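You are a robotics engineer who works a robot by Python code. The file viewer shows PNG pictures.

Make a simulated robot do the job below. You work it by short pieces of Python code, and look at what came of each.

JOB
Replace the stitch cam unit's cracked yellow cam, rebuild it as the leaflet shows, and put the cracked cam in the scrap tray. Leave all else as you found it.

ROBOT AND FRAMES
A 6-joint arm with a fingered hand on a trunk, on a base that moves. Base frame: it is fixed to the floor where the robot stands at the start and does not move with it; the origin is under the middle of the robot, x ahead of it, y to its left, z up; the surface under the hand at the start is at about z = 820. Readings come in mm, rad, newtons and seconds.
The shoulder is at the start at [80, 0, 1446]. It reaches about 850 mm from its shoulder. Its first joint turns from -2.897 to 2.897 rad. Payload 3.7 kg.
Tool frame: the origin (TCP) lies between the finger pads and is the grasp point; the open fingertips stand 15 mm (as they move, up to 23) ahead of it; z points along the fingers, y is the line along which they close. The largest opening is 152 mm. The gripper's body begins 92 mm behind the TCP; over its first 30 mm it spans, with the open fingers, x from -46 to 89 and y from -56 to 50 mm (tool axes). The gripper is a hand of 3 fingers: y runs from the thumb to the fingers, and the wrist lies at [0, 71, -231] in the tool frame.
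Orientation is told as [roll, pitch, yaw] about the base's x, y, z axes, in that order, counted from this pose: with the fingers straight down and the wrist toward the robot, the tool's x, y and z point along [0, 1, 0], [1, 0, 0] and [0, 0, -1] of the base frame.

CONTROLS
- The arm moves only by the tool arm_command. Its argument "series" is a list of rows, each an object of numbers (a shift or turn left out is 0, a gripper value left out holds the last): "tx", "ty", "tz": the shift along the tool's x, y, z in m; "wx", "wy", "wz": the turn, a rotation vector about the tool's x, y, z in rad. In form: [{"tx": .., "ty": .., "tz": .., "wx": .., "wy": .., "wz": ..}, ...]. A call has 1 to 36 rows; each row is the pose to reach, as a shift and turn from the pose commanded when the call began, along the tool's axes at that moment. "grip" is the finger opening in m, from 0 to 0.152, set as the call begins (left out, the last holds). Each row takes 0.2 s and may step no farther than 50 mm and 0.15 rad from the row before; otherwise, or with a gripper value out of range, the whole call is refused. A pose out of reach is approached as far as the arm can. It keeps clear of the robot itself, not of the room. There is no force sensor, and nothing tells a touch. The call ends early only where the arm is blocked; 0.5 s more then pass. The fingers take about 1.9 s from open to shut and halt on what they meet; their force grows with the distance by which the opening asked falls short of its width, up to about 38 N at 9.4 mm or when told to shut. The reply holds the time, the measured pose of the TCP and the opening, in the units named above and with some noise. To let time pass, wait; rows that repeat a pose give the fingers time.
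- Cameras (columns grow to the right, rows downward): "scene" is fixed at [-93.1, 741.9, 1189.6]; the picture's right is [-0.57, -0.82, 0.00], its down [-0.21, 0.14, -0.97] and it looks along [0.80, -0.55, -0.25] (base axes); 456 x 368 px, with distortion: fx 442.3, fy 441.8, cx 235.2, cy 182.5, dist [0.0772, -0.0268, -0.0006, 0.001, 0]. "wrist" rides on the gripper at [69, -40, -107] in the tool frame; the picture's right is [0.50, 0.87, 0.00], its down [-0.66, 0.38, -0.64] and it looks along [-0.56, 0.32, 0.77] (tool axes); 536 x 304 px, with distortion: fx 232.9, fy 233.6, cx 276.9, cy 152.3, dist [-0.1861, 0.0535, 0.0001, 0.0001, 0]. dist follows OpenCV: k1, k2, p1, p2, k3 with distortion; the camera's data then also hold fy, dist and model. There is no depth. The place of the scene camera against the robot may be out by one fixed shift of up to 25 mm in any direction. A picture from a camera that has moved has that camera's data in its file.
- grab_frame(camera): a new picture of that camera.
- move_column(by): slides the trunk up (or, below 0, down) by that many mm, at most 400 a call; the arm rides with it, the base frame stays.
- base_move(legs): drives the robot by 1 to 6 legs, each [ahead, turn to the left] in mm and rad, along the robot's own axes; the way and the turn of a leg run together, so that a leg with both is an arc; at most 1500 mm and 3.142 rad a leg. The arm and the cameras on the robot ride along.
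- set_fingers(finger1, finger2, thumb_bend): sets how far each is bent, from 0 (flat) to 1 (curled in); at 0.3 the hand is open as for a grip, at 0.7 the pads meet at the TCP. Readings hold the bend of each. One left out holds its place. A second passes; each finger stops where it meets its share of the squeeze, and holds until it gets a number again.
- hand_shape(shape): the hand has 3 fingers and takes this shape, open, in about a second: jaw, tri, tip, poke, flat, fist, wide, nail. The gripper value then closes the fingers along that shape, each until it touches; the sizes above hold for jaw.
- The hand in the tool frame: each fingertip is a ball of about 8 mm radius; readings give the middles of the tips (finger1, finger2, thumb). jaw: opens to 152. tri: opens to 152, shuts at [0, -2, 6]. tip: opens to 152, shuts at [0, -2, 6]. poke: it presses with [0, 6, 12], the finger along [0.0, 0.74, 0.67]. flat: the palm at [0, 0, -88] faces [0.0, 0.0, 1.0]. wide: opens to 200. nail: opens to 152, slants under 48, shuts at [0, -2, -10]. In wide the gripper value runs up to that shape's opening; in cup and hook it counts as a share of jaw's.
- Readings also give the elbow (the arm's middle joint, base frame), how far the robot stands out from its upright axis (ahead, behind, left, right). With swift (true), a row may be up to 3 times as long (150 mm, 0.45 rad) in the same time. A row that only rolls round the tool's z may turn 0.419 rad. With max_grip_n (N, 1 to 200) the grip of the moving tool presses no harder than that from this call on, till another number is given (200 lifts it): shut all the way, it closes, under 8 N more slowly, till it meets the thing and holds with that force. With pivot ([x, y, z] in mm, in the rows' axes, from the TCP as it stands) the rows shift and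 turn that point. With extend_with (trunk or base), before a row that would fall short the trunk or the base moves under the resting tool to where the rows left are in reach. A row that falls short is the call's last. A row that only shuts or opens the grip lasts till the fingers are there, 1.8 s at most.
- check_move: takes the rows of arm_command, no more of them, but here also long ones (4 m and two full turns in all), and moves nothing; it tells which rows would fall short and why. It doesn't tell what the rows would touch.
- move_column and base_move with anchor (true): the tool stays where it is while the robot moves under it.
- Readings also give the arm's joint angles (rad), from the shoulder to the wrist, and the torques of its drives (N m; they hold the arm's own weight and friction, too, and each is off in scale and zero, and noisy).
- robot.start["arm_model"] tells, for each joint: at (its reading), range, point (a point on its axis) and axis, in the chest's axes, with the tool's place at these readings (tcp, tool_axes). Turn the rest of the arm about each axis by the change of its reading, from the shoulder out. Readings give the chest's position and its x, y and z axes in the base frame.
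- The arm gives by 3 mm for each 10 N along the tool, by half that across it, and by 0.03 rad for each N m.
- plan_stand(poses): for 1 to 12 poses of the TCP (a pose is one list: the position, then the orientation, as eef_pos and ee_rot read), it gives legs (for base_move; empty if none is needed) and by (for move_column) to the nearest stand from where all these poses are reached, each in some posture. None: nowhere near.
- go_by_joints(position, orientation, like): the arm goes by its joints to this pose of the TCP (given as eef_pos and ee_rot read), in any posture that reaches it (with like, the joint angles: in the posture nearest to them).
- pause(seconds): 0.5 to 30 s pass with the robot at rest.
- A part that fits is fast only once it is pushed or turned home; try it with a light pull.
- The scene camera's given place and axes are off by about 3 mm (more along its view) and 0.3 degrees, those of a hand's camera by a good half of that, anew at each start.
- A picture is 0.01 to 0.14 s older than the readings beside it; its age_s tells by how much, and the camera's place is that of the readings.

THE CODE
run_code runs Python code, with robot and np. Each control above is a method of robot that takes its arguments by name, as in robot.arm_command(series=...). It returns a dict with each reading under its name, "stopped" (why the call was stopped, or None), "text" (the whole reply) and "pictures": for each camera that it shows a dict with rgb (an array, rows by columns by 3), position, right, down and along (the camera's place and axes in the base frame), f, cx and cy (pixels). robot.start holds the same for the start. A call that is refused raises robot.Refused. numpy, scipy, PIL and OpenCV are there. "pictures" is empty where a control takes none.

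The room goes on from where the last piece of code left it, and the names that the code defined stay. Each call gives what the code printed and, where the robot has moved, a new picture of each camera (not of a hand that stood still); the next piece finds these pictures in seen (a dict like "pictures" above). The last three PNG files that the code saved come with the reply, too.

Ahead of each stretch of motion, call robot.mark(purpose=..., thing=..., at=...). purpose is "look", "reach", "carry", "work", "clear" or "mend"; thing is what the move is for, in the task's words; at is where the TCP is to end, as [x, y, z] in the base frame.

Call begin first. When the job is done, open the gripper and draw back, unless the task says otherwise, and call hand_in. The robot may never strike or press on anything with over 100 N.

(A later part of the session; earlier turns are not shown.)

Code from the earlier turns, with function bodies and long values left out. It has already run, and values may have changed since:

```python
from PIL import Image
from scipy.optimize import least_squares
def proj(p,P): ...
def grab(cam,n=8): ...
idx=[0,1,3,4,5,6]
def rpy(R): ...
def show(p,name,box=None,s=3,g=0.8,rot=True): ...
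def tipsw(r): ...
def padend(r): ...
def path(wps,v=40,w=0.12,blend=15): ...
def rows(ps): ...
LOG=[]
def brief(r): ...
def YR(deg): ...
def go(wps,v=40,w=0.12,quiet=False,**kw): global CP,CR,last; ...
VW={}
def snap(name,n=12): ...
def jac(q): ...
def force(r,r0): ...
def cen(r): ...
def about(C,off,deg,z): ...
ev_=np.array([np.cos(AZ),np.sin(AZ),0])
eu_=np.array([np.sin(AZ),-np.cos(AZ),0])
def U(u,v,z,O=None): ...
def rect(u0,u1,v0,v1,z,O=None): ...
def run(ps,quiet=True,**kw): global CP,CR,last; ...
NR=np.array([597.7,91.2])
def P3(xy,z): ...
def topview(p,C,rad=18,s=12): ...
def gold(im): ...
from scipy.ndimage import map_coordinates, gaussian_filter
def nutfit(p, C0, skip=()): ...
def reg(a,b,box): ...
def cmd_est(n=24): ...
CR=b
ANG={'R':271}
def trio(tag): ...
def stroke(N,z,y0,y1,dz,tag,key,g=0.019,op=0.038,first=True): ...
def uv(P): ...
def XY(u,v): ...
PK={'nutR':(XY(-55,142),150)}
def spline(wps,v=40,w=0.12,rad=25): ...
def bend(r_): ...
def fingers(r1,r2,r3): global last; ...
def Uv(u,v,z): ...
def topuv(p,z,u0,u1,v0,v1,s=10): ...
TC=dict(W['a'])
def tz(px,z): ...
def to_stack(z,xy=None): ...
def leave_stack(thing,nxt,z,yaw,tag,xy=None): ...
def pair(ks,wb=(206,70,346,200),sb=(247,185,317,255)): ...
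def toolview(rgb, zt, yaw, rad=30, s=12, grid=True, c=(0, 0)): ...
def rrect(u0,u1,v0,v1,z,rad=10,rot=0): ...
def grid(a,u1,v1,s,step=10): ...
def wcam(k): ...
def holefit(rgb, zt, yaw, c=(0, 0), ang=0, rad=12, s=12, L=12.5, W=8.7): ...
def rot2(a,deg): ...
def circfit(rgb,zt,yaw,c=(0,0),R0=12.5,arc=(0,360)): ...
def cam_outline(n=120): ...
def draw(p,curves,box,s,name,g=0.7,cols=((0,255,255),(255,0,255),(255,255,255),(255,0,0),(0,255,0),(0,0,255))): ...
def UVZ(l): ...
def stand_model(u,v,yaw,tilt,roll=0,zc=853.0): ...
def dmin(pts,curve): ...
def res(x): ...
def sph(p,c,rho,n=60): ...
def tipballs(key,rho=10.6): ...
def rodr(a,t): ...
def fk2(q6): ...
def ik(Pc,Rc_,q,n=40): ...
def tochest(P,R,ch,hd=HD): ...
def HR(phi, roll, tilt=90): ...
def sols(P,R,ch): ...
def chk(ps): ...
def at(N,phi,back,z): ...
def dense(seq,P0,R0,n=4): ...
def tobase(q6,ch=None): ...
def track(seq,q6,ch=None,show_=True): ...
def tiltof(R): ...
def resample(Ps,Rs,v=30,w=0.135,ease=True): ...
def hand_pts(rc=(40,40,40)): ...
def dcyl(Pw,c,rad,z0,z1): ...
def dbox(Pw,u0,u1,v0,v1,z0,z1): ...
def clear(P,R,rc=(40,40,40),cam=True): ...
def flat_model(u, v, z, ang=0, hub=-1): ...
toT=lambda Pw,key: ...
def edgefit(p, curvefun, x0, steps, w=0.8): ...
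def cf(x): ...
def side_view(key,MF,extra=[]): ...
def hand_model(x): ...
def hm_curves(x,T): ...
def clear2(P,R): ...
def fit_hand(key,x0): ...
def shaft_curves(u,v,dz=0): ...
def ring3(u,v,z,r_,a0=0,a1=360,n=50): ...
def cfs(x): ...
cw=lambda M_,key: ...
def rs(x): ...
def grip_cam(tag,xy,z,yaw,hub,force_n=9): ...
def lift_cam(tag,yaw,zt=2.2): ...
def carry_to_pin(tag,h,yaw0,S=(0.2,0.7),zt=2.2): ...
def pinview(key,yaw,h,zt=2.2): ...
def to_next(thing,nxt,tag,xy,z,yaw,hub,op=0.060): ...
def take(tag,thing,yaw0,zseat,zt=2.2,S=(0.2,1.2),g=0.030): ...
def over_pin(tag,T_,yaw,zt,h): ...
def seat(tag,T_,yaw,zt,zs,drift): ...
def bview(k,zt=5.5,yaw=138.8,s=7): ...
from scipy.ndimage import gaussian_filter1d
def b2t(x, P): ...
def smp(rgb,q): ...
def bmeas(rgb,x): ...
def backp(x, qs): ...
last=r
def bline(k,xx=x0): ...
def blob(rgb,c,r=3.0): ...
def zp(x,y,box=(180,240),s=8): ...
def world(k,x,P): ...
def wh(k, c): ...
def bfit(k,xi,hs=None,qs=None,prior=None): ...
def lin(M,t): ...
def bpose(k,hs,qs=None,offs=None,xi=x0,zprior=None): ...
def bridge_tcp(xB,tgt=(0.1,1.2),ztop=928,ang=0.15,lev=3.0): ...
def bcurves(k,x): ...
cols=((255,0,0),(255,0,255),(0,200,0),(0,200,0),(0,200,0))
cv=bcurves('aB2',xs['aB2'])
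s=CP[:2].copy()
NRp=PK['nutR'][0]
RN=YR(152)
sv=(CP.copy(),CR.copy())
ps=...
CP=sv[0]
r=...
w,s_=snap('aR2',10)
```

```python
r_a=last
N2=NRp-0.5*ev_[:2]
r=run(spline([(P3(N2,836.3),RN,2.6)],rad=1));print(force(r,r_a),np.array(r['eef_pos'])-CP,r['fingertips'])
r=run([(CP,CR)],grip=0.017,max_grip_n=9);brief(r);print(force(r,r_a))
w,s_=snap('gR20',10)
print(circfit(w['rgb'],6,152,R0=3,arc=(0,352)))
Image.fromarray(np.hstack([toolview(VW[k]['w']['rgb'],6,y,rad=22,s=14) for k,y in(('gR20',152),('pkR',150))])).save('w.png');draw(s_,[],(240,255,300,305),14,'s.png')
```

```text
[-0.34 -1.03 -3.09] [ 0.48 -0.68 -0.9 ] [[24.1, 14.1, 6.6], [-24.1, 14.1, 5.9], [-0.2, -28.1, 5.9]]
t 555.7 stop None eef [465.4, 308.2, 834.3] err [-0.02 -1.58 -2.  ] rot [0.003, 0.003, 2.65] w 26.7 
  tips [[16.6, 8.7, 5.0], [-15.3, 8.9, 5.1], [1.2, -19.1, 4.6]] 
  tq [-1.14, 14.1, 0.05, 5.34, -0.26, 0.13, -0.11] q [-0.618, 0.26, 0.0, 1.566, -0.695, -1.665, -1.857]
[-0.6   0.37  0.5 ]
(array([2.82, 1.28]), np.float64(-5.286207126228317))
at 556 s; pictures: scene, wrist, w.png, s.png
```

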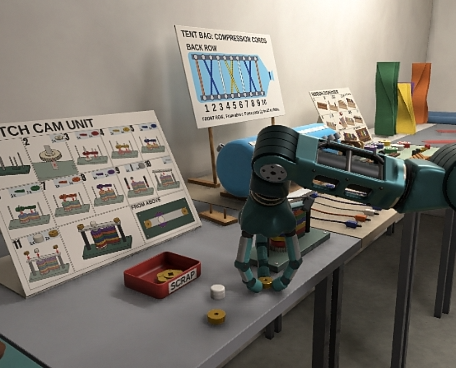

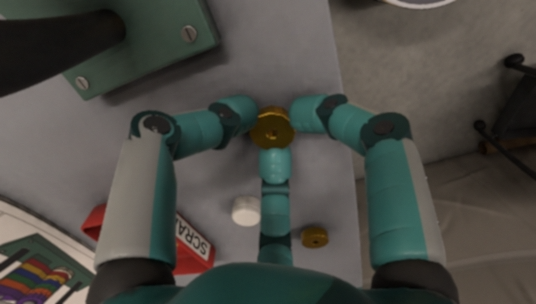

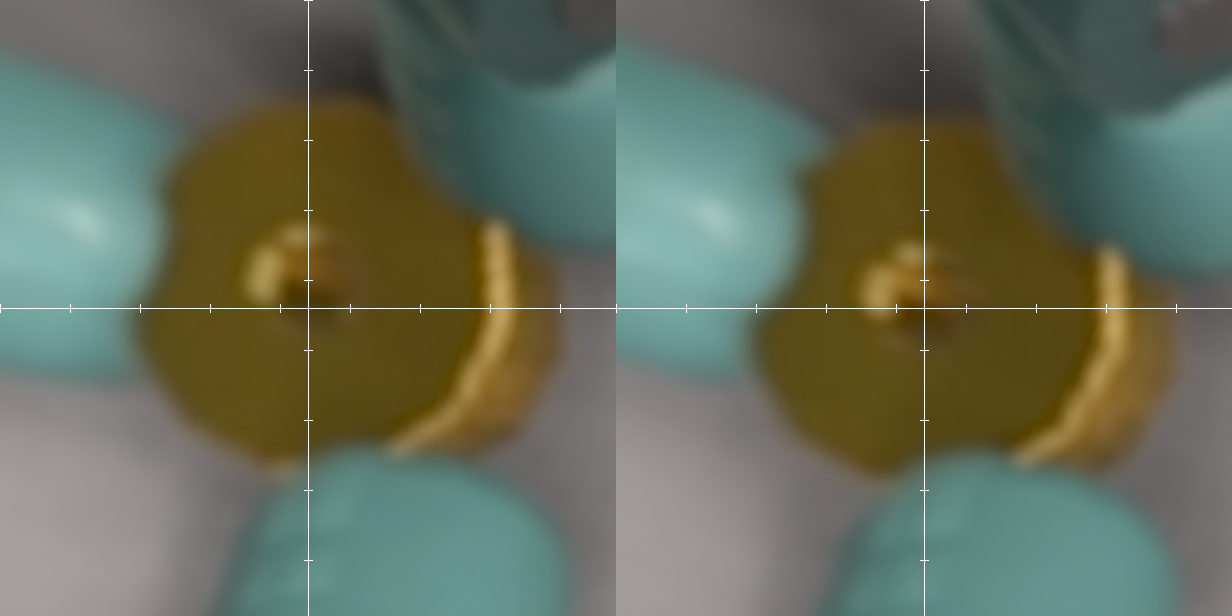

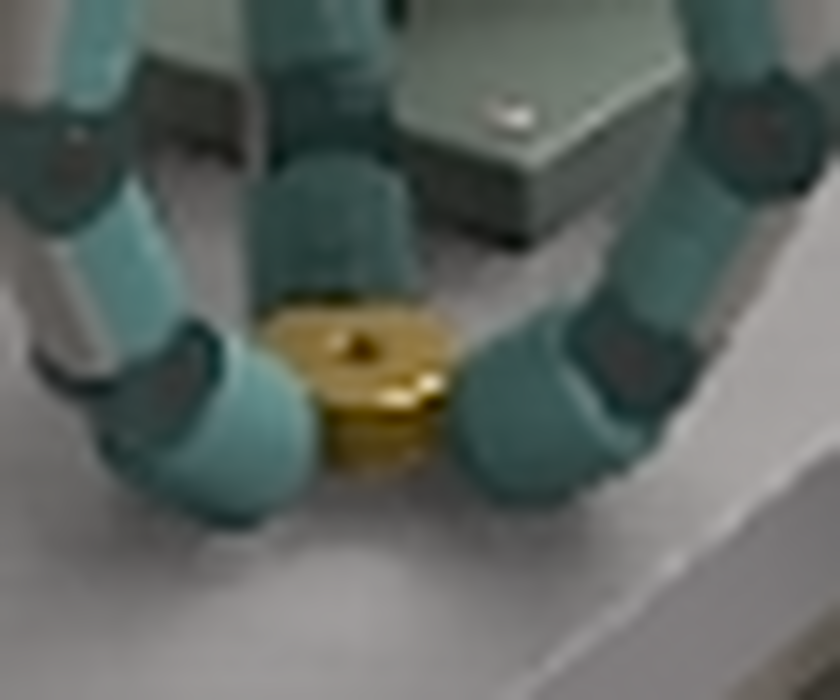

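```python
robot.mark(purpose='carry',thing='right nut',at=P3(NR,952).tolist())
z0=last['chest position'][2]
r=robot.move_column(by=121);last=r;print(r['text'][:600])
CP=CP+[0,0,121];LOG.append((CP.copy(),CR.copy(),r));brief(r);print(r['chest position'],z0)
w,s_=snap('upR20',10);print(reg(VW['gR20']['w']['rgb'],w['rgb'],(262,118,284,140)))
Image.fromarray(np.hstack([toolview(VW[k]['w']['rgb'],6,152,rad=22,s=14) for k in('gR20','upR20')])).save('w.png')
```

```text
t: 557.7
eef_pos: [465.4, 309.7, 954.5]
ee_rot: [0.003, 0.001, 2.65]
gripper_width: 26.7
shape: jaw
bend: [0.66, 0.65, 0.63]
fingertips: [[16.6, 8.7, 5.0], [-15.3, 8.9, 5.1], [1.2, -19.1, 4.6]]
joint angles: [-0.618, 0.262, 0.0, 1.571, -0.695, -1.672, -1.862]
joint torques: [-0.34, 13.93, 0.41, 5.91, -0.39, -0.01, -0.13]
elbow: [240.9, 131.4, 1153.4]
trunk travel left (down, up): [-833.0, 7.0]
robot x, y, heading: [90.7, 11.8, 0.294]
stands out: [496.0, 268.0, 304.0, 304.0]
chest position: [93.5, 13.0, 1472.1]
chest axes: [[0.9548, 0.2972, 0.0], [-0.2972, 0.9548, -0.0001], [0.0, 0.0001, 1.0]]
t 557.7 stop None eef [465.4, 309.7, 954.5] err [-0.02 -0.08 -2.8 ] rot [0.003, 0.001, 2.65] w 26.7 
  tips [[16.6, 8.7, 5.0], [-15.3, 8.9, 5.1], [1.2, -19.1, 4.6]] 
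  tq [-0.34, 13.93, 0.41, 5.91, -0.39, -0.01, -0.13] q [-0.618, 0.262, 0.0, 1.571, -0.695, -1.672, -1.862]
[93.5, 13.0, 1472.1] 1354.2
[0.04 0.05 0.99 0.46]
at 558 s; pictures: scene, wrist, w.png
```

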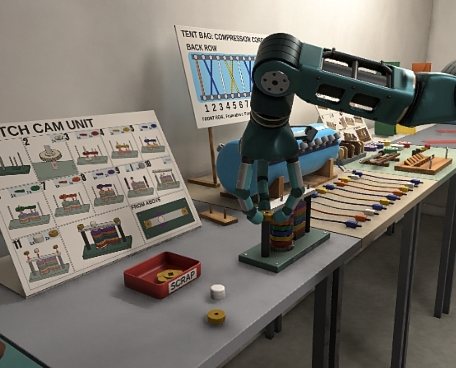

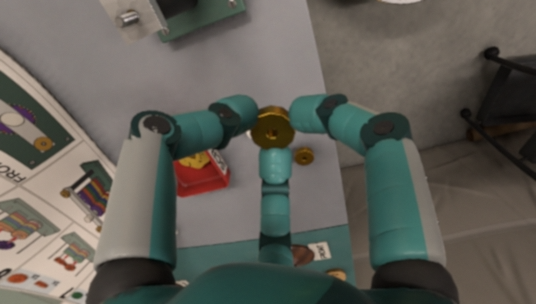

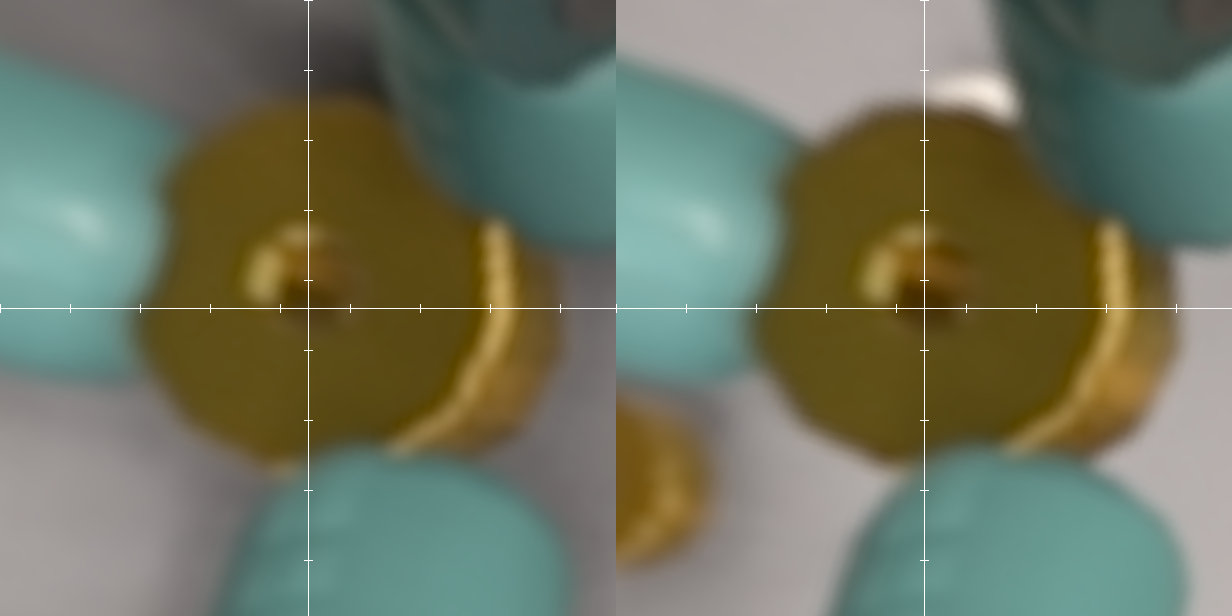

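```python
def nutc(rgb,zt=5.5,yaw=180,c=(0,0)):
    # top face of the nut: bright near chamfer + silhouette, circle fit; hand uv at the given yaw
    R=YR(yaw);caz=np.radians(yaw+120-18.75);c=np.array(c,float)
    lum=rgb.sum(2).astype(float);g=gold(rgb)
    for it in range(3):
        pts=[]
        for a in np.radians(np.r_[np.arange(-26,27,3),np.arange(104,140,3),np.arange(-140,-103,3)]):
            d=np.array([np.cos(a+caz),np.sin(a+caz)]);rr=np.arange(9.5,16,0.05);U=c+rr[:,None]*d
            q=proj(TC,(U[:,:1]*eu_+U[:,1:]*ev_+[0,0,-zt])@R)
            if abs(a)<1: v=gaussian_filter1d(map_coordinates(lum,q.T[::-1],order=3),5);k=np.argmax(v[:100]);pts.append((*U[k],1))
            else: v=gaussian_filter1d(map_coordinates(g,q.T[::-1],order=3),5,order=1);k=np.argmin(v);pts.append((*U[k],0))
        P=np.array(pts)
        o=least_squares(lambda x:np.hypot(*(P[:,:2]-x).T)-np.where(P[:,2]>0,12.45,13.0),c,loss='soft_l1',f_scale=.15);c=o.x
    return c.round(2),np.median(abs(o.fun)).round(2)
for k in('tR4','tR7','tR10','tR12','tR13','freeR','upR','pkR','gR20','upR20'): print(k,VW[k]['CP'][2],VW[k]['r']['eef_pos'][2],nutc(VW[k]['w']['rgb']))
Image.fromarray(np.vstack([np.hstack([toolview(VW[k]['w']['rgb'],5.5,180,rad=20,s=12) for k in ks]) for ks in(('tR7','tR12','freeR'),('upR','pkR','upR20'))])).save('w.png')
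Image.fromarray(np.hstack([draw(VW[k]['s'],[],(290,160,330,210),12,None) for k in('tR7','freeR','upR')])).save('s.png')
```

```text
tR4 950.8 948.5 (array([-0.43, -3.2 ]), np.float64(0.09))
tR7 951.5 948.1 (array([-0.34, -0.16]), np.float64(0.09))
tR10 952.6 948.5 (array([ 1.26, -1.24]), np.float64(0.15))
tR12 953.2 949.2 (array([ 1.16, -2.85]), np.float64(0.11))
tR13 952.95 951.0 (array([ 0.05, -2.82]), np.float64(0.15))
freeR 953.2 952.4 (array([ 0.49, -1.36]), np.float64(0.11))
upR 968.0 966.8 (array([ 0.49, -1.51]), np.float64(0.15))
pkR 839.0 838.7 (array([ 0.86, -1.14]), np.float64(0.14))
gR20 836.3 834.3 (array([ 1.98, -0.68]), np.float64(0.19))
upR20 957.3 954.5 (array([ 1.72, -0.97]), np.float64(0.09))
at 558 s; pictures: w.png, s.png
```

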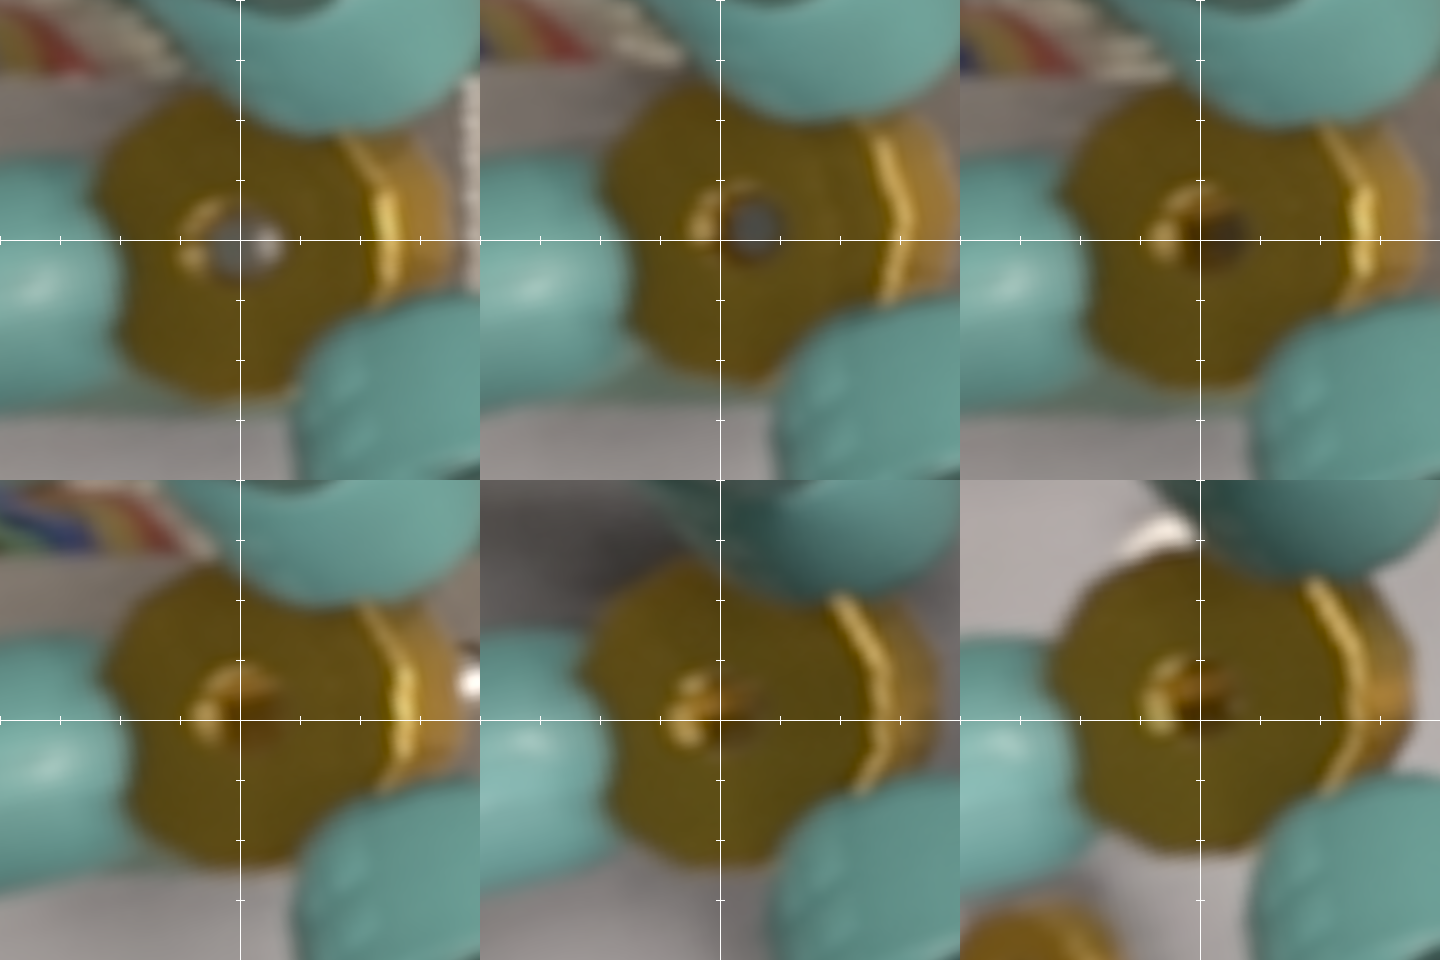

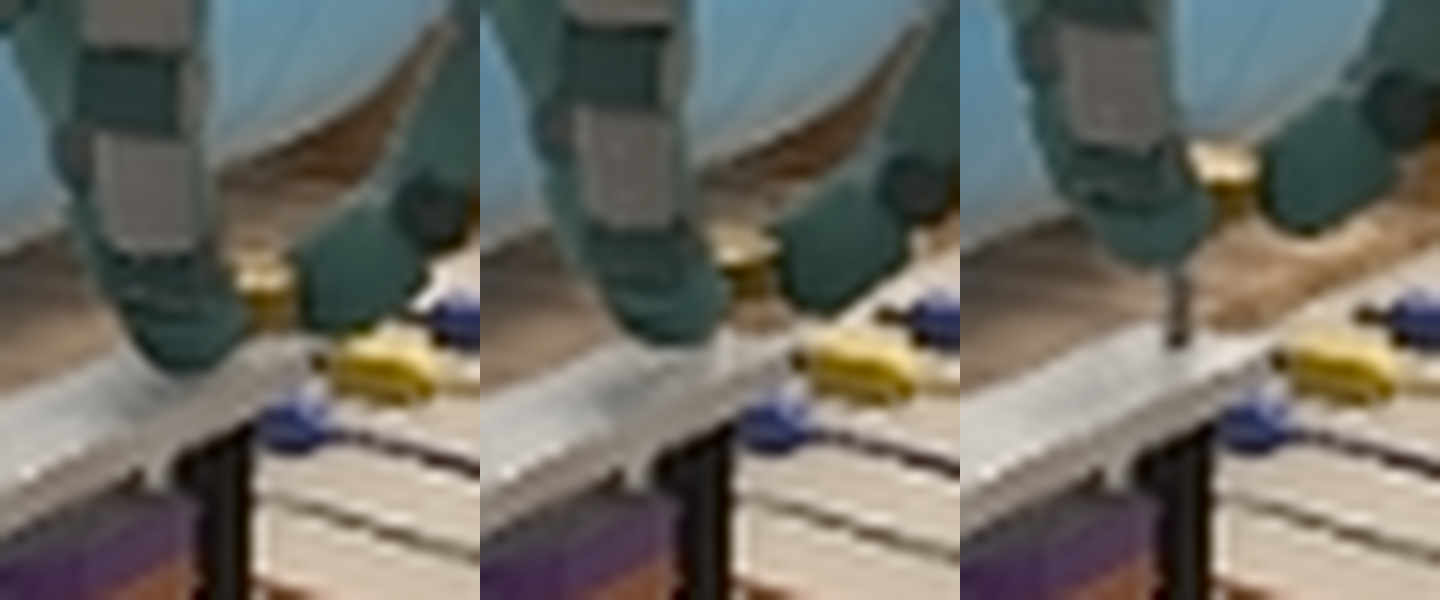

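```python
CP=CP+[0,0,-1.0]   # the trunk rose a little less than asked
TN=NR-1.2*eu_[:2]-0.2*ev_[:2];R180=YR(180)
ps=spline([(P3(XY(-47,105),976),YR(157),24),(P3(XY(-4,-92),976),R180,34),(P3(TN,971),R180,10),(P3(TN,968),R180,4)],rad=30)
c=chk(ps);print(len(ps),c)
if not c:
    r=run(ps);brief(r);print(r['chest position'],VW['upR']['r']['joint angles'])
    w,s_=snap('hR20',10);print(nutc(w['rgb']))
    Image.fromarray(np.hstack([toolview(VW[k]['w']['rgb'],967-928,180,rad=30,s=12) for k in('upR','hR20')])).save('w.png')
    Image.fromarray(np.hstack([draw(VW[k]['s'],[],(290,160,330,210),16,None) for k in('upR','hR20')])).save('s.png')
```

```text
11 None
t 560.4 stop None eef [595.9, 89.9, 967.1] err [-0.73 -0.72 -0.9 ] rot [0.001, 0.002, 3.141] w 25.9 
  tips [[14.9, 9.1, 5.1], [-15.3, 8.9, 5.1], [1.2, -19.1, 4.6]] 
  tq [-1.04, 13.32, 0.38, 6.96, -0.07, 0.7, -0.11] q [0.155, 0.195, 0.0, 1.712, -0.101, -1.213, -2.995]
[93.6, 12.9, 1472.0] [0.154, 0.195, 0.0, 1.705, -0.103, -1.206, -2.99]
(array([ 1.98, -0.85]), np.float64(0.1))
at 560 s; pictures: scene, wrist, w.png, s.png
```

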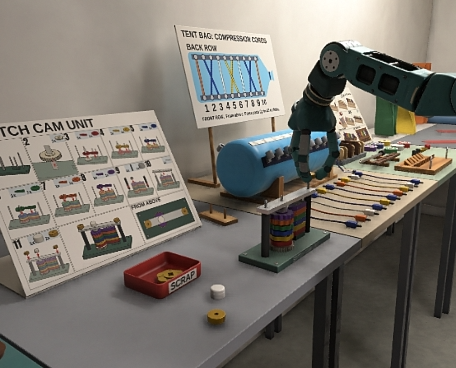

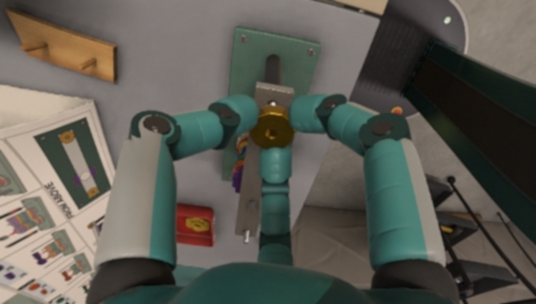

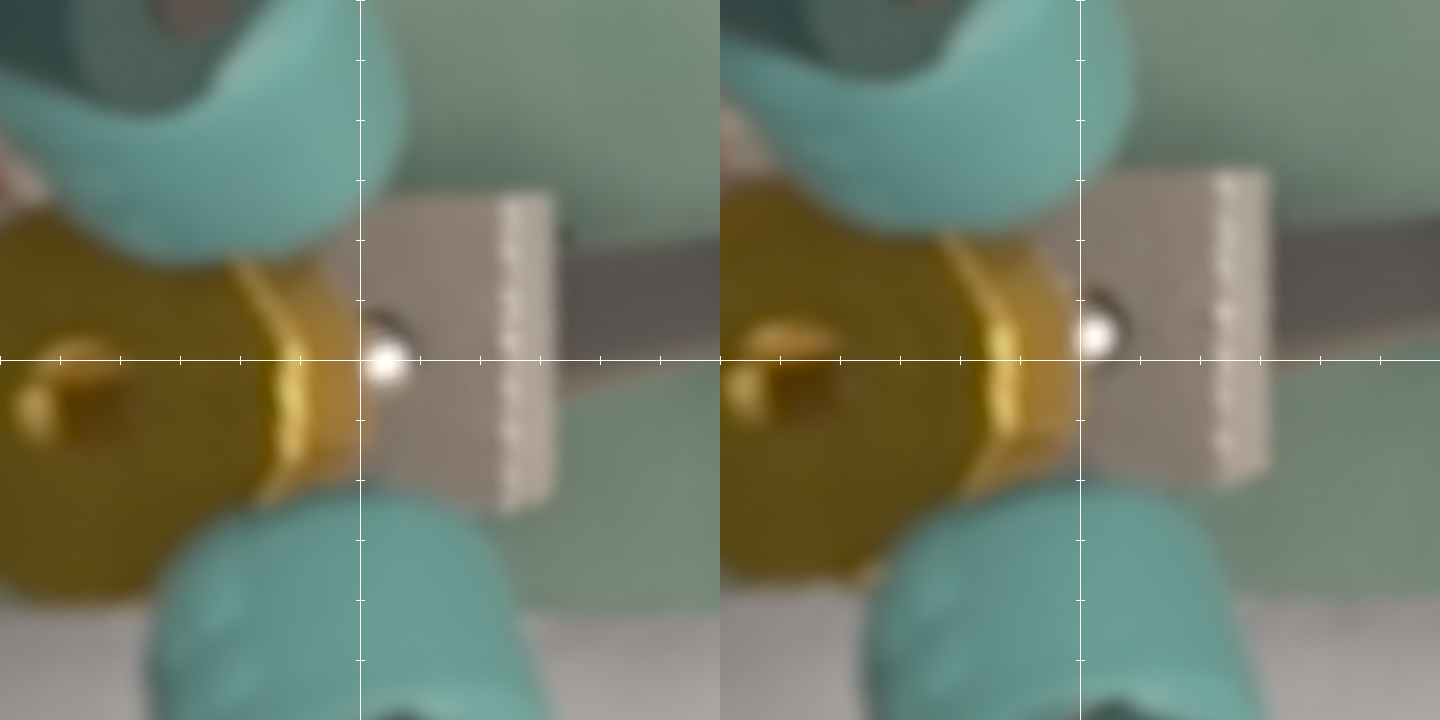

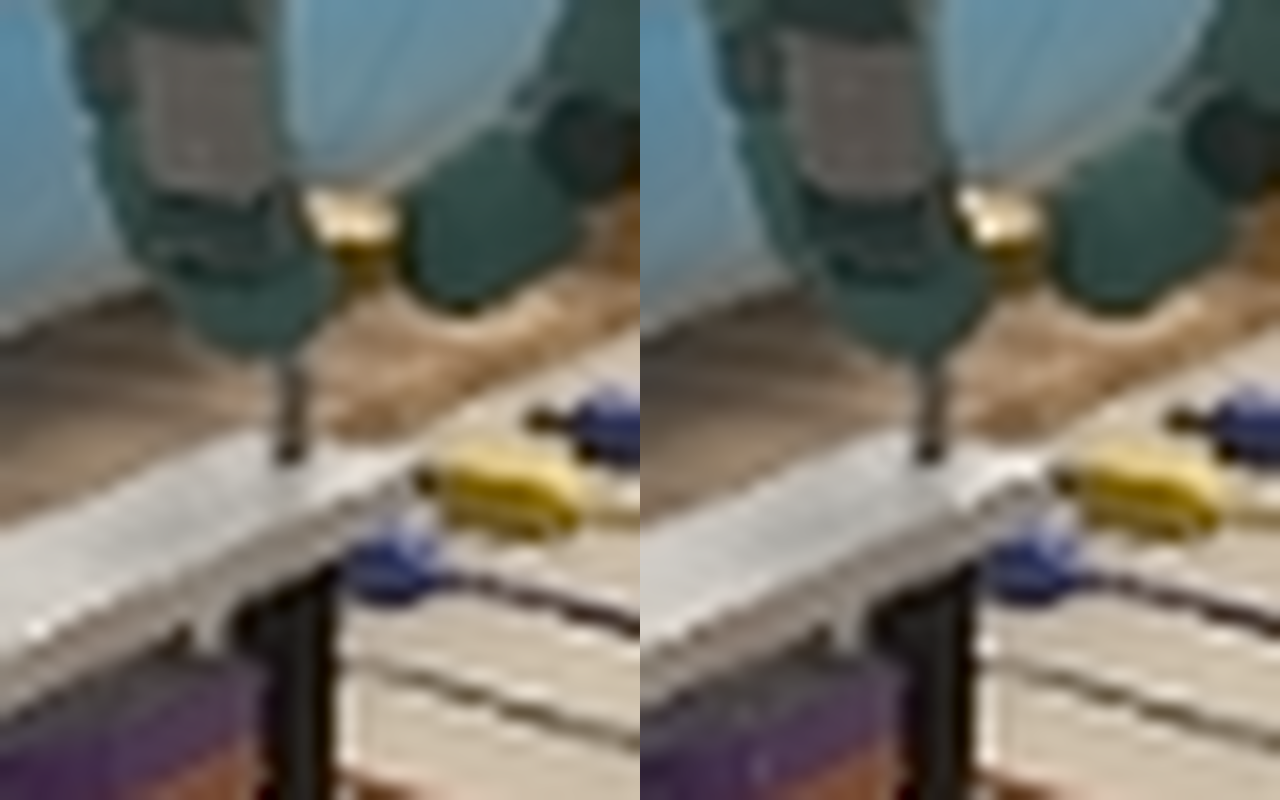

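```python
r_a=last;TN2=TN+0.25*eu_[:2]
r=run(spline([(P3(TN2,963),R180,3),(P3(TN2,954.5),R180,2.4)],rad=1));F=force(r,r_a);w,s_=snap('iR20',8);c1=nutc(w['rgb'])[0];print(F,c1,np.array(r['eef_pos'])-CP,r['fingertips'])
if F[2]>-3 and np.abs(c1-[1.98,-0.85]).max()<1:
    r=run(spline([(P3(TN2,949),R180,2)],rad=1));F=force(r,r_a);w,s_=snap('jR20',8);print(F,nutc(w['rgb']),np.array(r['eef_pos'])-CP,r['fingertips'])
    Image.fromarray(np.hstack([toolview(VW[k]['w']['rgb'],5.5,180,rad=20,s=12) for k in('iR20','jR20','tR13')])).save('w.png')
    Image.fromarray(np.hstack([draw(VW[k]['s'],[],(290,160,330,210),12,None) for k in('iR20','jR20','tR13')])).save('s.png')
```

```text
[ 0.92  0.13 -1.97] [ 2.04 -0.87] [-1.36 -0.61  0.2 ] [[14.9, 9.1, 5.1], [-15.3, 8.9, 5.1], [1.2, -19.1, 4.6]]
[ 4.97 -0.48 -4.74] (array([ 1.75, -0.58]), np.float64(0.1)) [-0.46 -1.21  0.6 ] [[14.9, 9.1, 5.1], [-15.3, 8.9, 5.1], [0.2, -18.9, 5.4]]
at 563 s; pictures: scene, wrist, w.png, s.png
```

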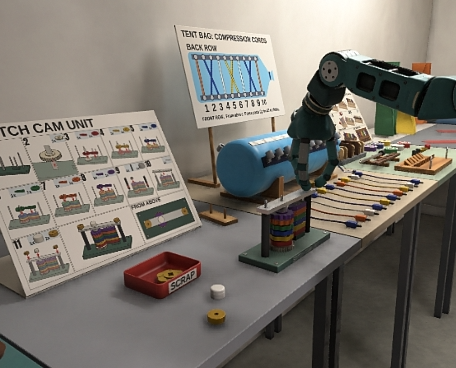

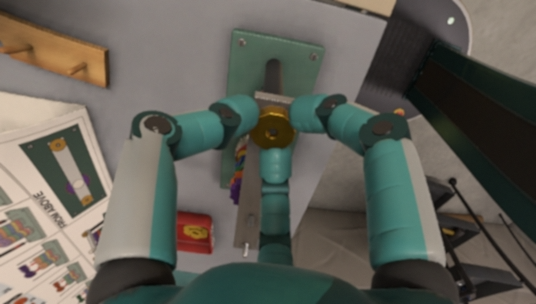

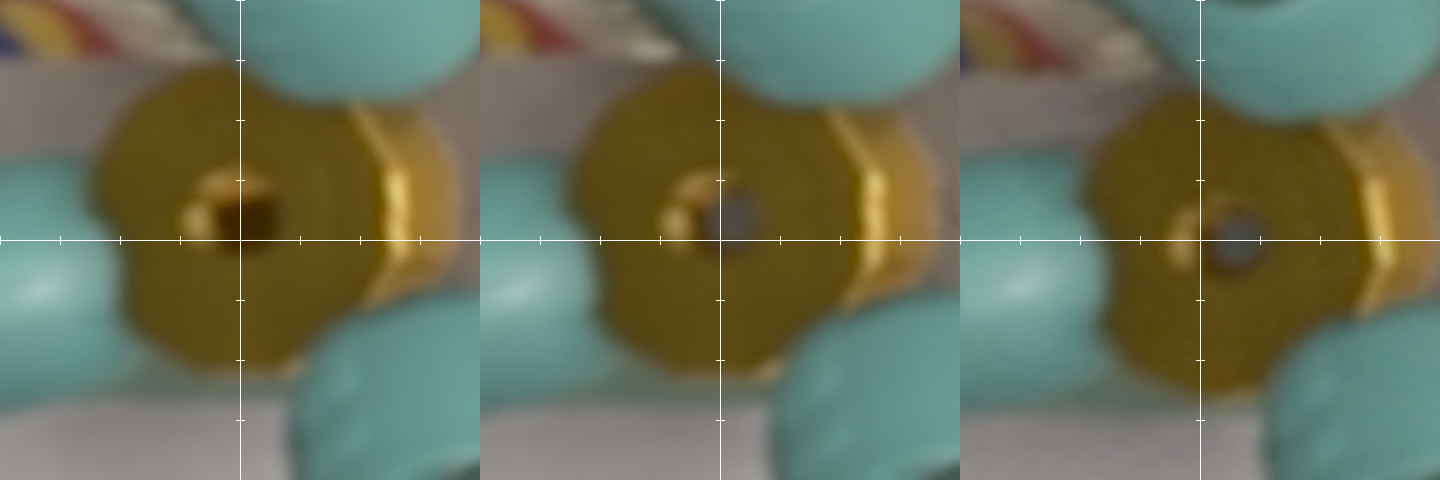

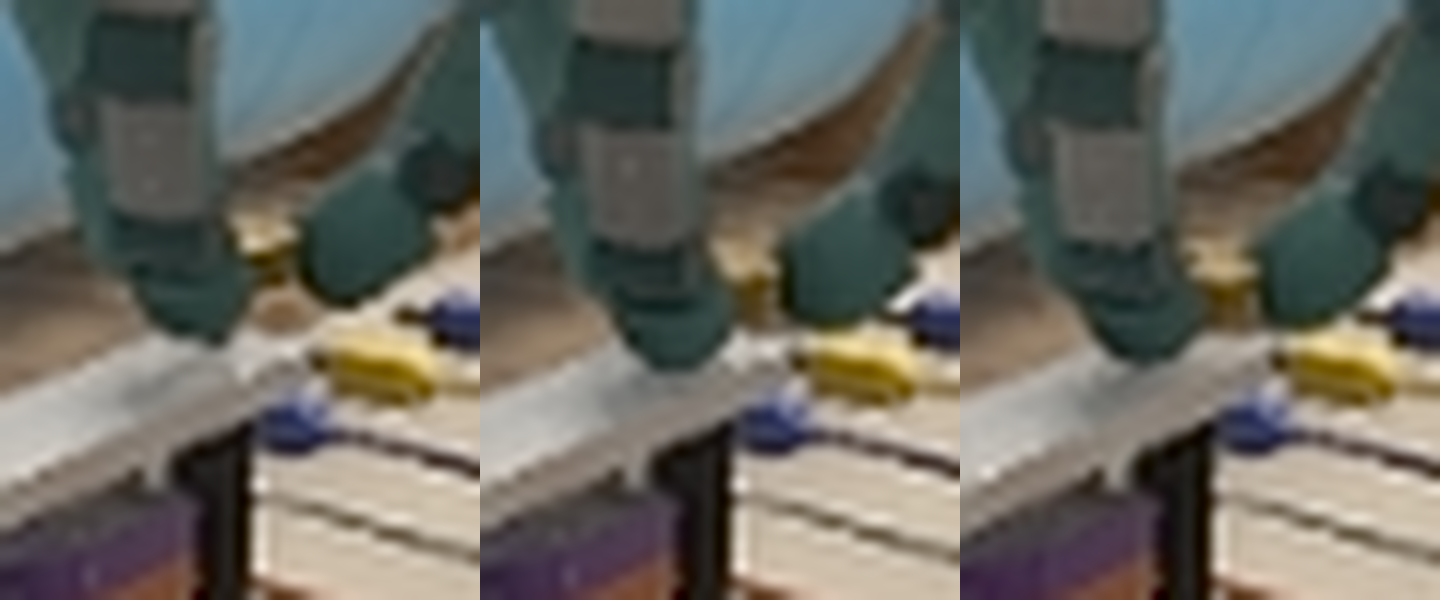

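```python
def jac6(q):
    return jac(np.array(q))
def wrench(r,r0):
    J=jac(np.array(r['joint angles']));dt=(np.array(r['joint torques'])-r0['joint torques'])[idx]
    return J,dt
robot.mark(purpose='work',thing='right nut',at=P3(NR,948).tolist())
off0=uv(NR)-uv(TN2)
ys=np.linspace(174,68,8)
ps=[(P3(XY(*(uv(NR)-rot2(off0,a-180))),949-0.8*(180-a)/112),YR(a)) for a in ys]
c=chk(ps);print(c)
if not c:
    r=run(ps,max_grip_n=20);brief(r);ANG['R2']=112
    w,s_=snap('uR1',6);print(nutc(w['rgb'],yaw=68),force(r,VW['oR4']['r']))
    Image.fromarray(np.hstack([toolview(VW[k]['w']['rgb'],5.5,180,rad=20,s=12) for k in('jR20','uR1','gR7')])).save('w.png')
    Image.fromarray(np.hstack([draw(VW[k]['s'],[],(290,160,330,210),12,None) for k in('jR20','uR1','gR7')])).save('s.png')
J=jac(np.array(last['joint angles']));print(J.shape,J)
```

```text
None
t 565.3 stop None eef [597.7, 92.8, 948.5] err [0.15 0.64 0.3 ] rot [-0.001, 0.0, 1.186] w 25.3 
  tips [[15.2, 7.8, 3.7], [-14.5, 8.2, 4.9], [0.2, -18.9, 5.4]] 
  tq [2.56, 17.35, 0.56, 3.98, -0.69, 0.02, 0.16] q [0.045, 0.545, 0.0, 1.087, -0.606, -2.016, -1.087]
(array([-1.06, -1.42]), np.float64(0.1)) [ 2.38 -3.04 -3.27]
(6, 6) [[-0.08  0.52  0.25  0.01  0.22  0.07]
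 [-0.43 -0.02 -0.01  0.23 -0.04 -0.06]
 [ 0.    0.43  0.22 -0.06 -0.03  0.  ]
 [-0.   -0.04 -0.04  1.   -0.07 -0.41]
 [-0.   -1.   -1.   -0.04 -0.82 -0.5 ]
 [-1.   -0.   -0.    0.06  0.57 -0.77]]
at 565 s; pictures: scene, wrist, w.png, s.png
```

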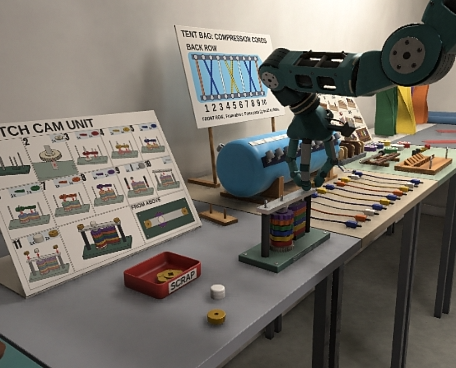

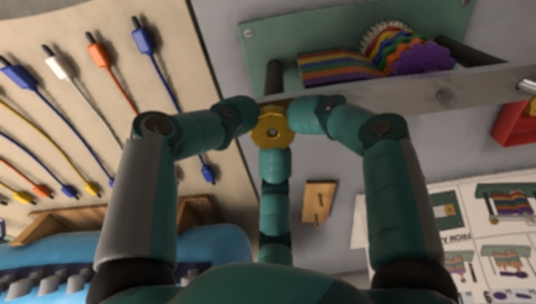

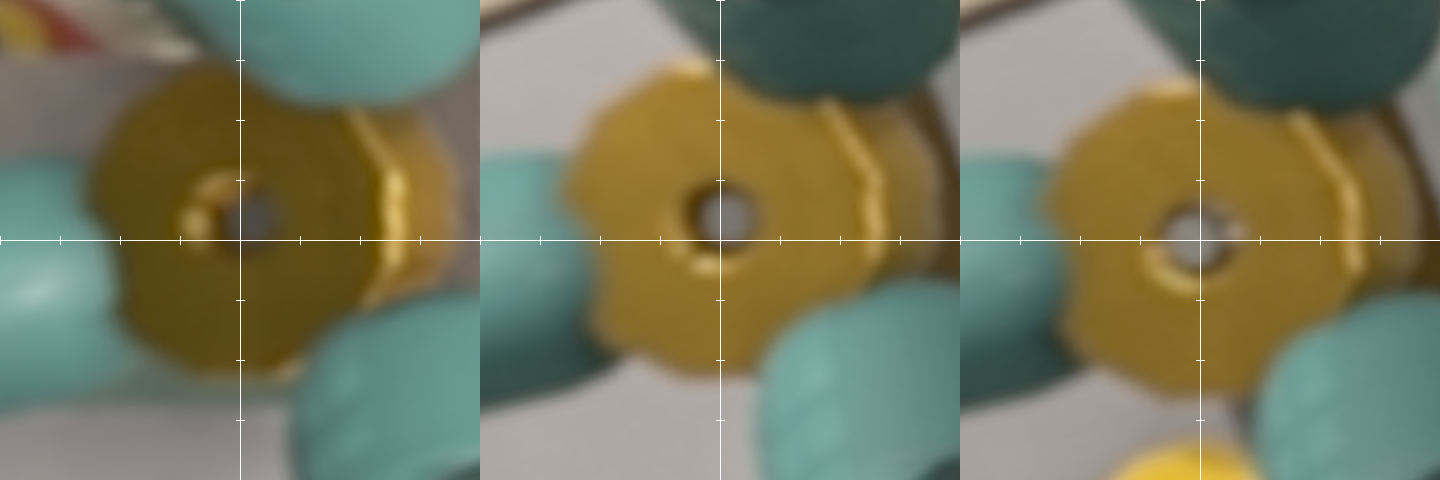

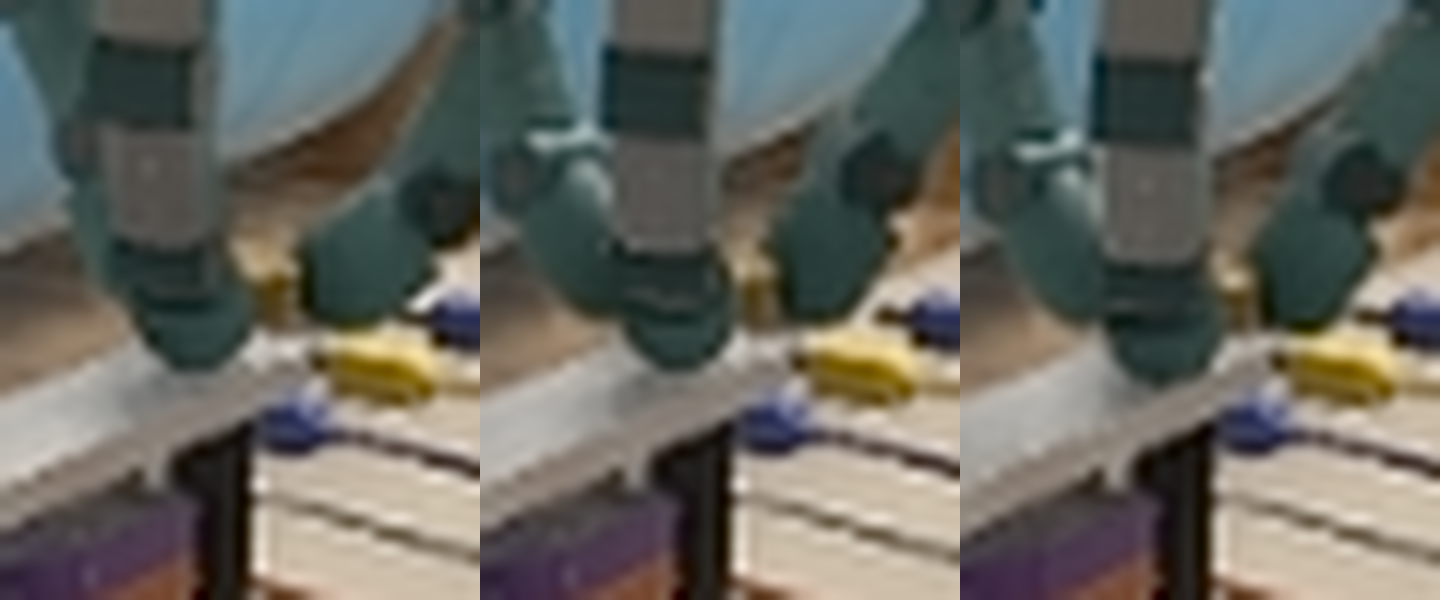

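```python
def tight(N,z,y0,y1,dz,tag,key,g=0.019,op=0.034,fn=25):
    y=np.degrees(rpy(CR)[2])%360
    n=int(np.ceil(abs(y0-y-4)/22));ys=np.linspace(y+4,y0,n+1)
    ro=run([(CP,CR)]+[(P3(N,z),YR(a)) for a in ys],grip=op)
    snap('o'+tag,3)
    r0=run([(CP,CR)],grip=g,max_grip_n=fn)
    ys=np.linspace(y0-6,y1,7)
    r=run([(P3(N,z+dz),YR(a)) for a in ys]);ANG[key]+=y0-y1
    w,s_=snap('u'+tag,3)
    print(tag,'t',r['t'],'ang',ANG[key],'open z',ro['eef_pos'][2],ro['joint torques'][3:],'grip z',r0['eef_pos'][2],'| end err',(np.array(r['eef_pos'])-CP).round(1),'tq',r['joint torques'],'w',r['gripper_width'],'rot',round(np.degrees(r['ee_rot'][2])%360,1),r['stopped'])
    return r
for i in (2,3,4):
    tight(NR,949.2,179.5,68,-2.3,'R2_%d'%i,'R2')
def nv(ks,name='w.png'):
    Image.fromarray(np.hstack([toolview(VW[k]['w']['rgb'],5.5,180,rad=18,s=11) for k in ks])).save(name)
nv(['uR1','uR2_2','uR2_3','uR2_4']);nv(['oR2_2','oR2_3','oR2_4'],'t.png')
Image.fromarray(np.hstack([draw(VW[k]['s'],[],(290,160,330,210),12,None) for k in('oR2_2','oR2_3','oR2_4')])).save('s.png')
```

```text
R2_2 t 571.5 ang 223.5 open z 950.6 [6.56, 0.02, 0.77, -0.18] grip z 949.5 | end err [-0.7 -1.6  0.5] tq [0.13, 18.17, -0.06, 5.38, -0.18, 0.36, 0.12] w 24.5 rot 67.7 None
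R2_3 t 577.8 ang 335.0 open z 948.9 [6.04, 0.02, 0.73, -0.09] grip z 948.5 | end err [-0.7  1.4 -1. ] tq [2.77, 17.52, 0.54, 5.74, -0.8, -0.2, 0.09] w 25.5 rot 68.2 None
R2_4 t 583.4 ang 446.5 open z 948.5 [5.67, 0.14, 0.83, -0.09] grip z 946.9 | end err [-1.  -0.7 -0.6] tq [0.86, 18.92, 0.22, 5.03, -0.46, 0.05, 0.03] w 24.9 rot 67.7 None
at 583 s; pictures: scene, wrist, w.png, t.png, s.png
```

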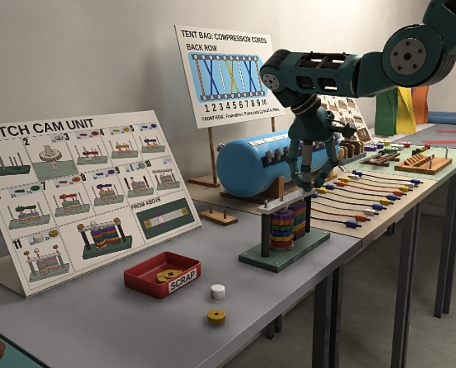

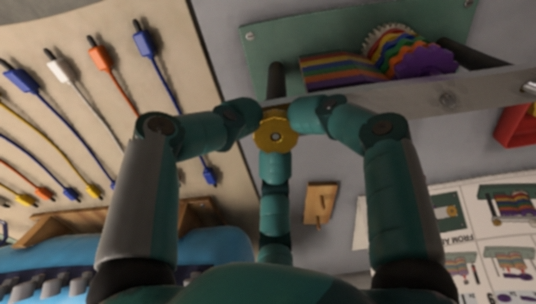

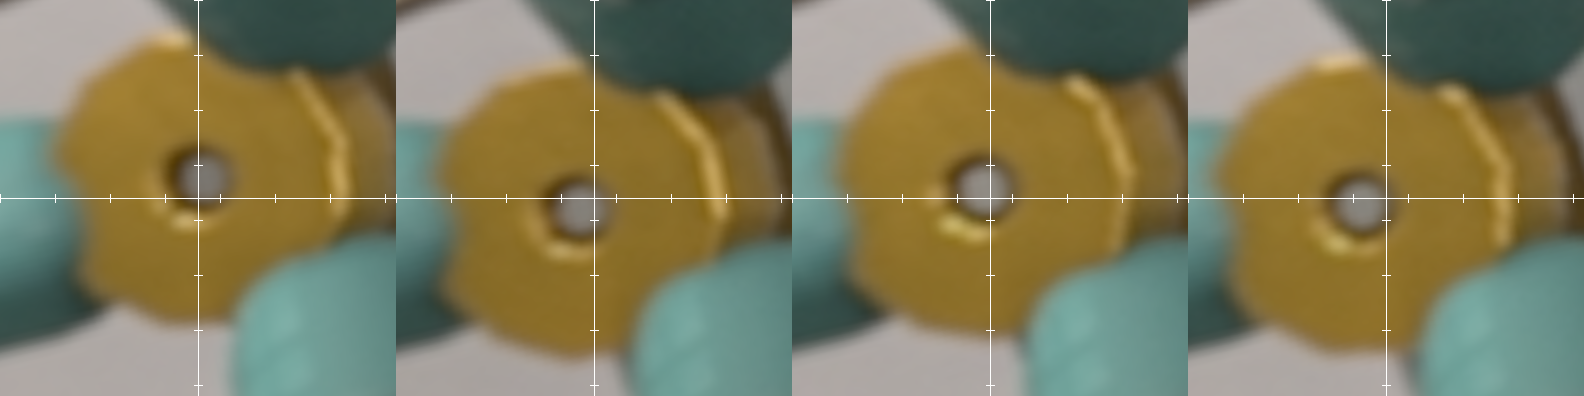

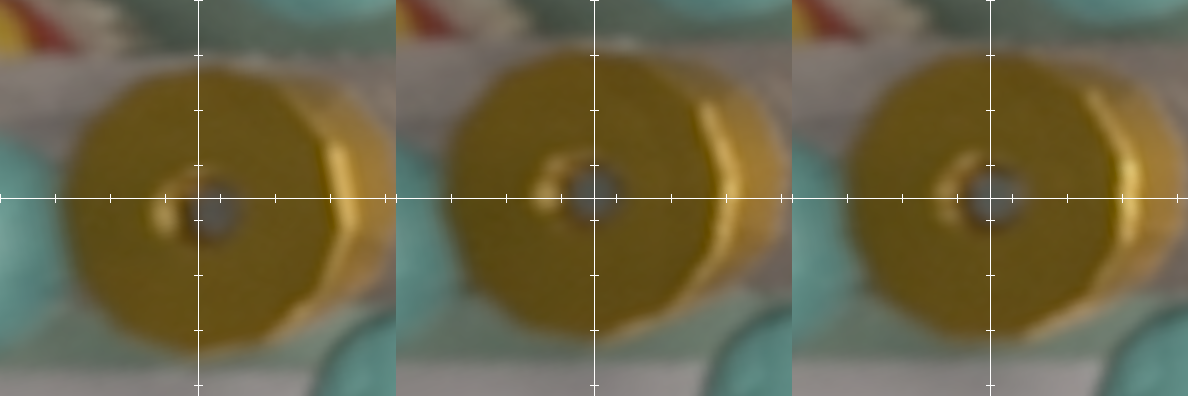

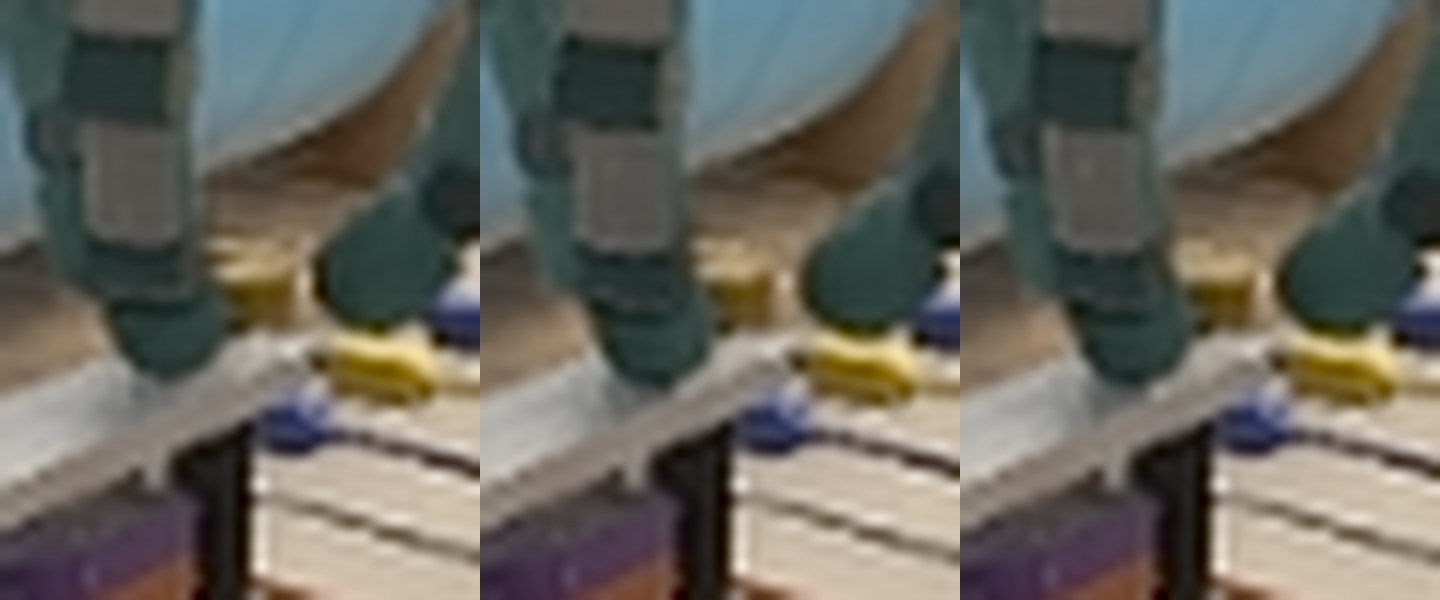

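```python
for i in range(5,13):
    r=tight(NR,948.8,179.5,68,-1.7,'R2_%d'%i,'R2')
    if r['stopped'] or np.degrees(r['ee_rot'][2])%360>68.7 or r['joint torques'][6]>0.42: print('resistance');break
nv(['uR2_%d'%j for j in range(i-3,i+1)]);nv(['oR2_%d'%j for j in (6,9,i)]+['aR'],'t.png')
Image.fromarray(np.hstack([draw(VW[k]['s'],[],(290,160,330,210),12,None) for k in('oR2_4','oR2_%d'%i,'uR2_%d'%i)])).save('s.png')
```

```text
R2_5 t 589.8 ang 558.0 open z 949.1 [6.33, -0.05, 0.65, -0.1] grip z 947.1 | end err [0.1 0.5 0.3] tq [0.99, 19.13, -0.08, 6.81, -0.79, 0.31, 0.19] w 24.8 rot 67.7 None
R2_6 t 596.4 ang 669.5 open z 949.1 [6.84, -0.01, 0.73, -0.09] grip z 947.1 | end err [ 0.  -1.1 -0.6] tq [1.63, 20.9, 0.48, 6.02, -0.78, -0.03, 0.11] w 26.1 rot 68.0 None
R2_7 t 603.2 ang 781.0 open z 948.0 [6.66, 0.08, 0.86, -0.08] grip z 947.5 | end err [ 0.   1.6 -0.4] tq [1.79, 20.91, 0.5, 5.82, -1.18, 0.07, 0.23] w 25.8 rot 68.0 None
R2_8 t 609.7 ang 892.5 open z 948.1 [5.91, 0.0, 0.73, 0.01] grip z 947.0 | end err [-2.5 -1.   0.3] tq [-0.5, 21.77, 0.75, 7.29, -0.32, 0.38, 0.2] w 26.3 rot 68.4 None
R2_9 t 616.0 ang 1004.0 open z 949.3 [6.38, 0.04, 0.61, -0.17] grip z 948.1 | end err [-0.7 -0.9 -1. ] tq [0.72, 15.31, 0.57, 4.09, -0.71, -0.91, -0.07] w 25.5 rot 67.8 None
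R2_10 t 622.3 ang 1115.5 open z 947.9 [6.0, 0.09, 0.82, -0.14] grip z 947.4 | end err [-1.5  0.5 -0.8] tq [0.61, 21.27, 0.61, 6.79, -0.68, 0.47, 0.19] w 25.0 rot 67.9 None
R2_11 t 628.6 ang 1227.0 open z 948.3 [6.0, 0.02, 0.77, -0.1] grip z 947.6 | end err [-1.2 -0.7 -0.8] tq [1.83, 15.49, 0.3, 4.21, -0.57, -1.13, -0.14] w 25.0 rot 67.8 None
R2_12 t 634.6 ang 1338.5 open z 948.9 [6.6, 0.1, 0.85, -0.13] grip z 947.9 | end err [-1.8  0.2  1. ] tq [2.11, 18.68, 0.55, 5.13, -0.67, -0.42, 0.1] w 24.4 rot 67.8 None
at 635 s; pictures: scene, wrist, w.png, t.png, s.png
```

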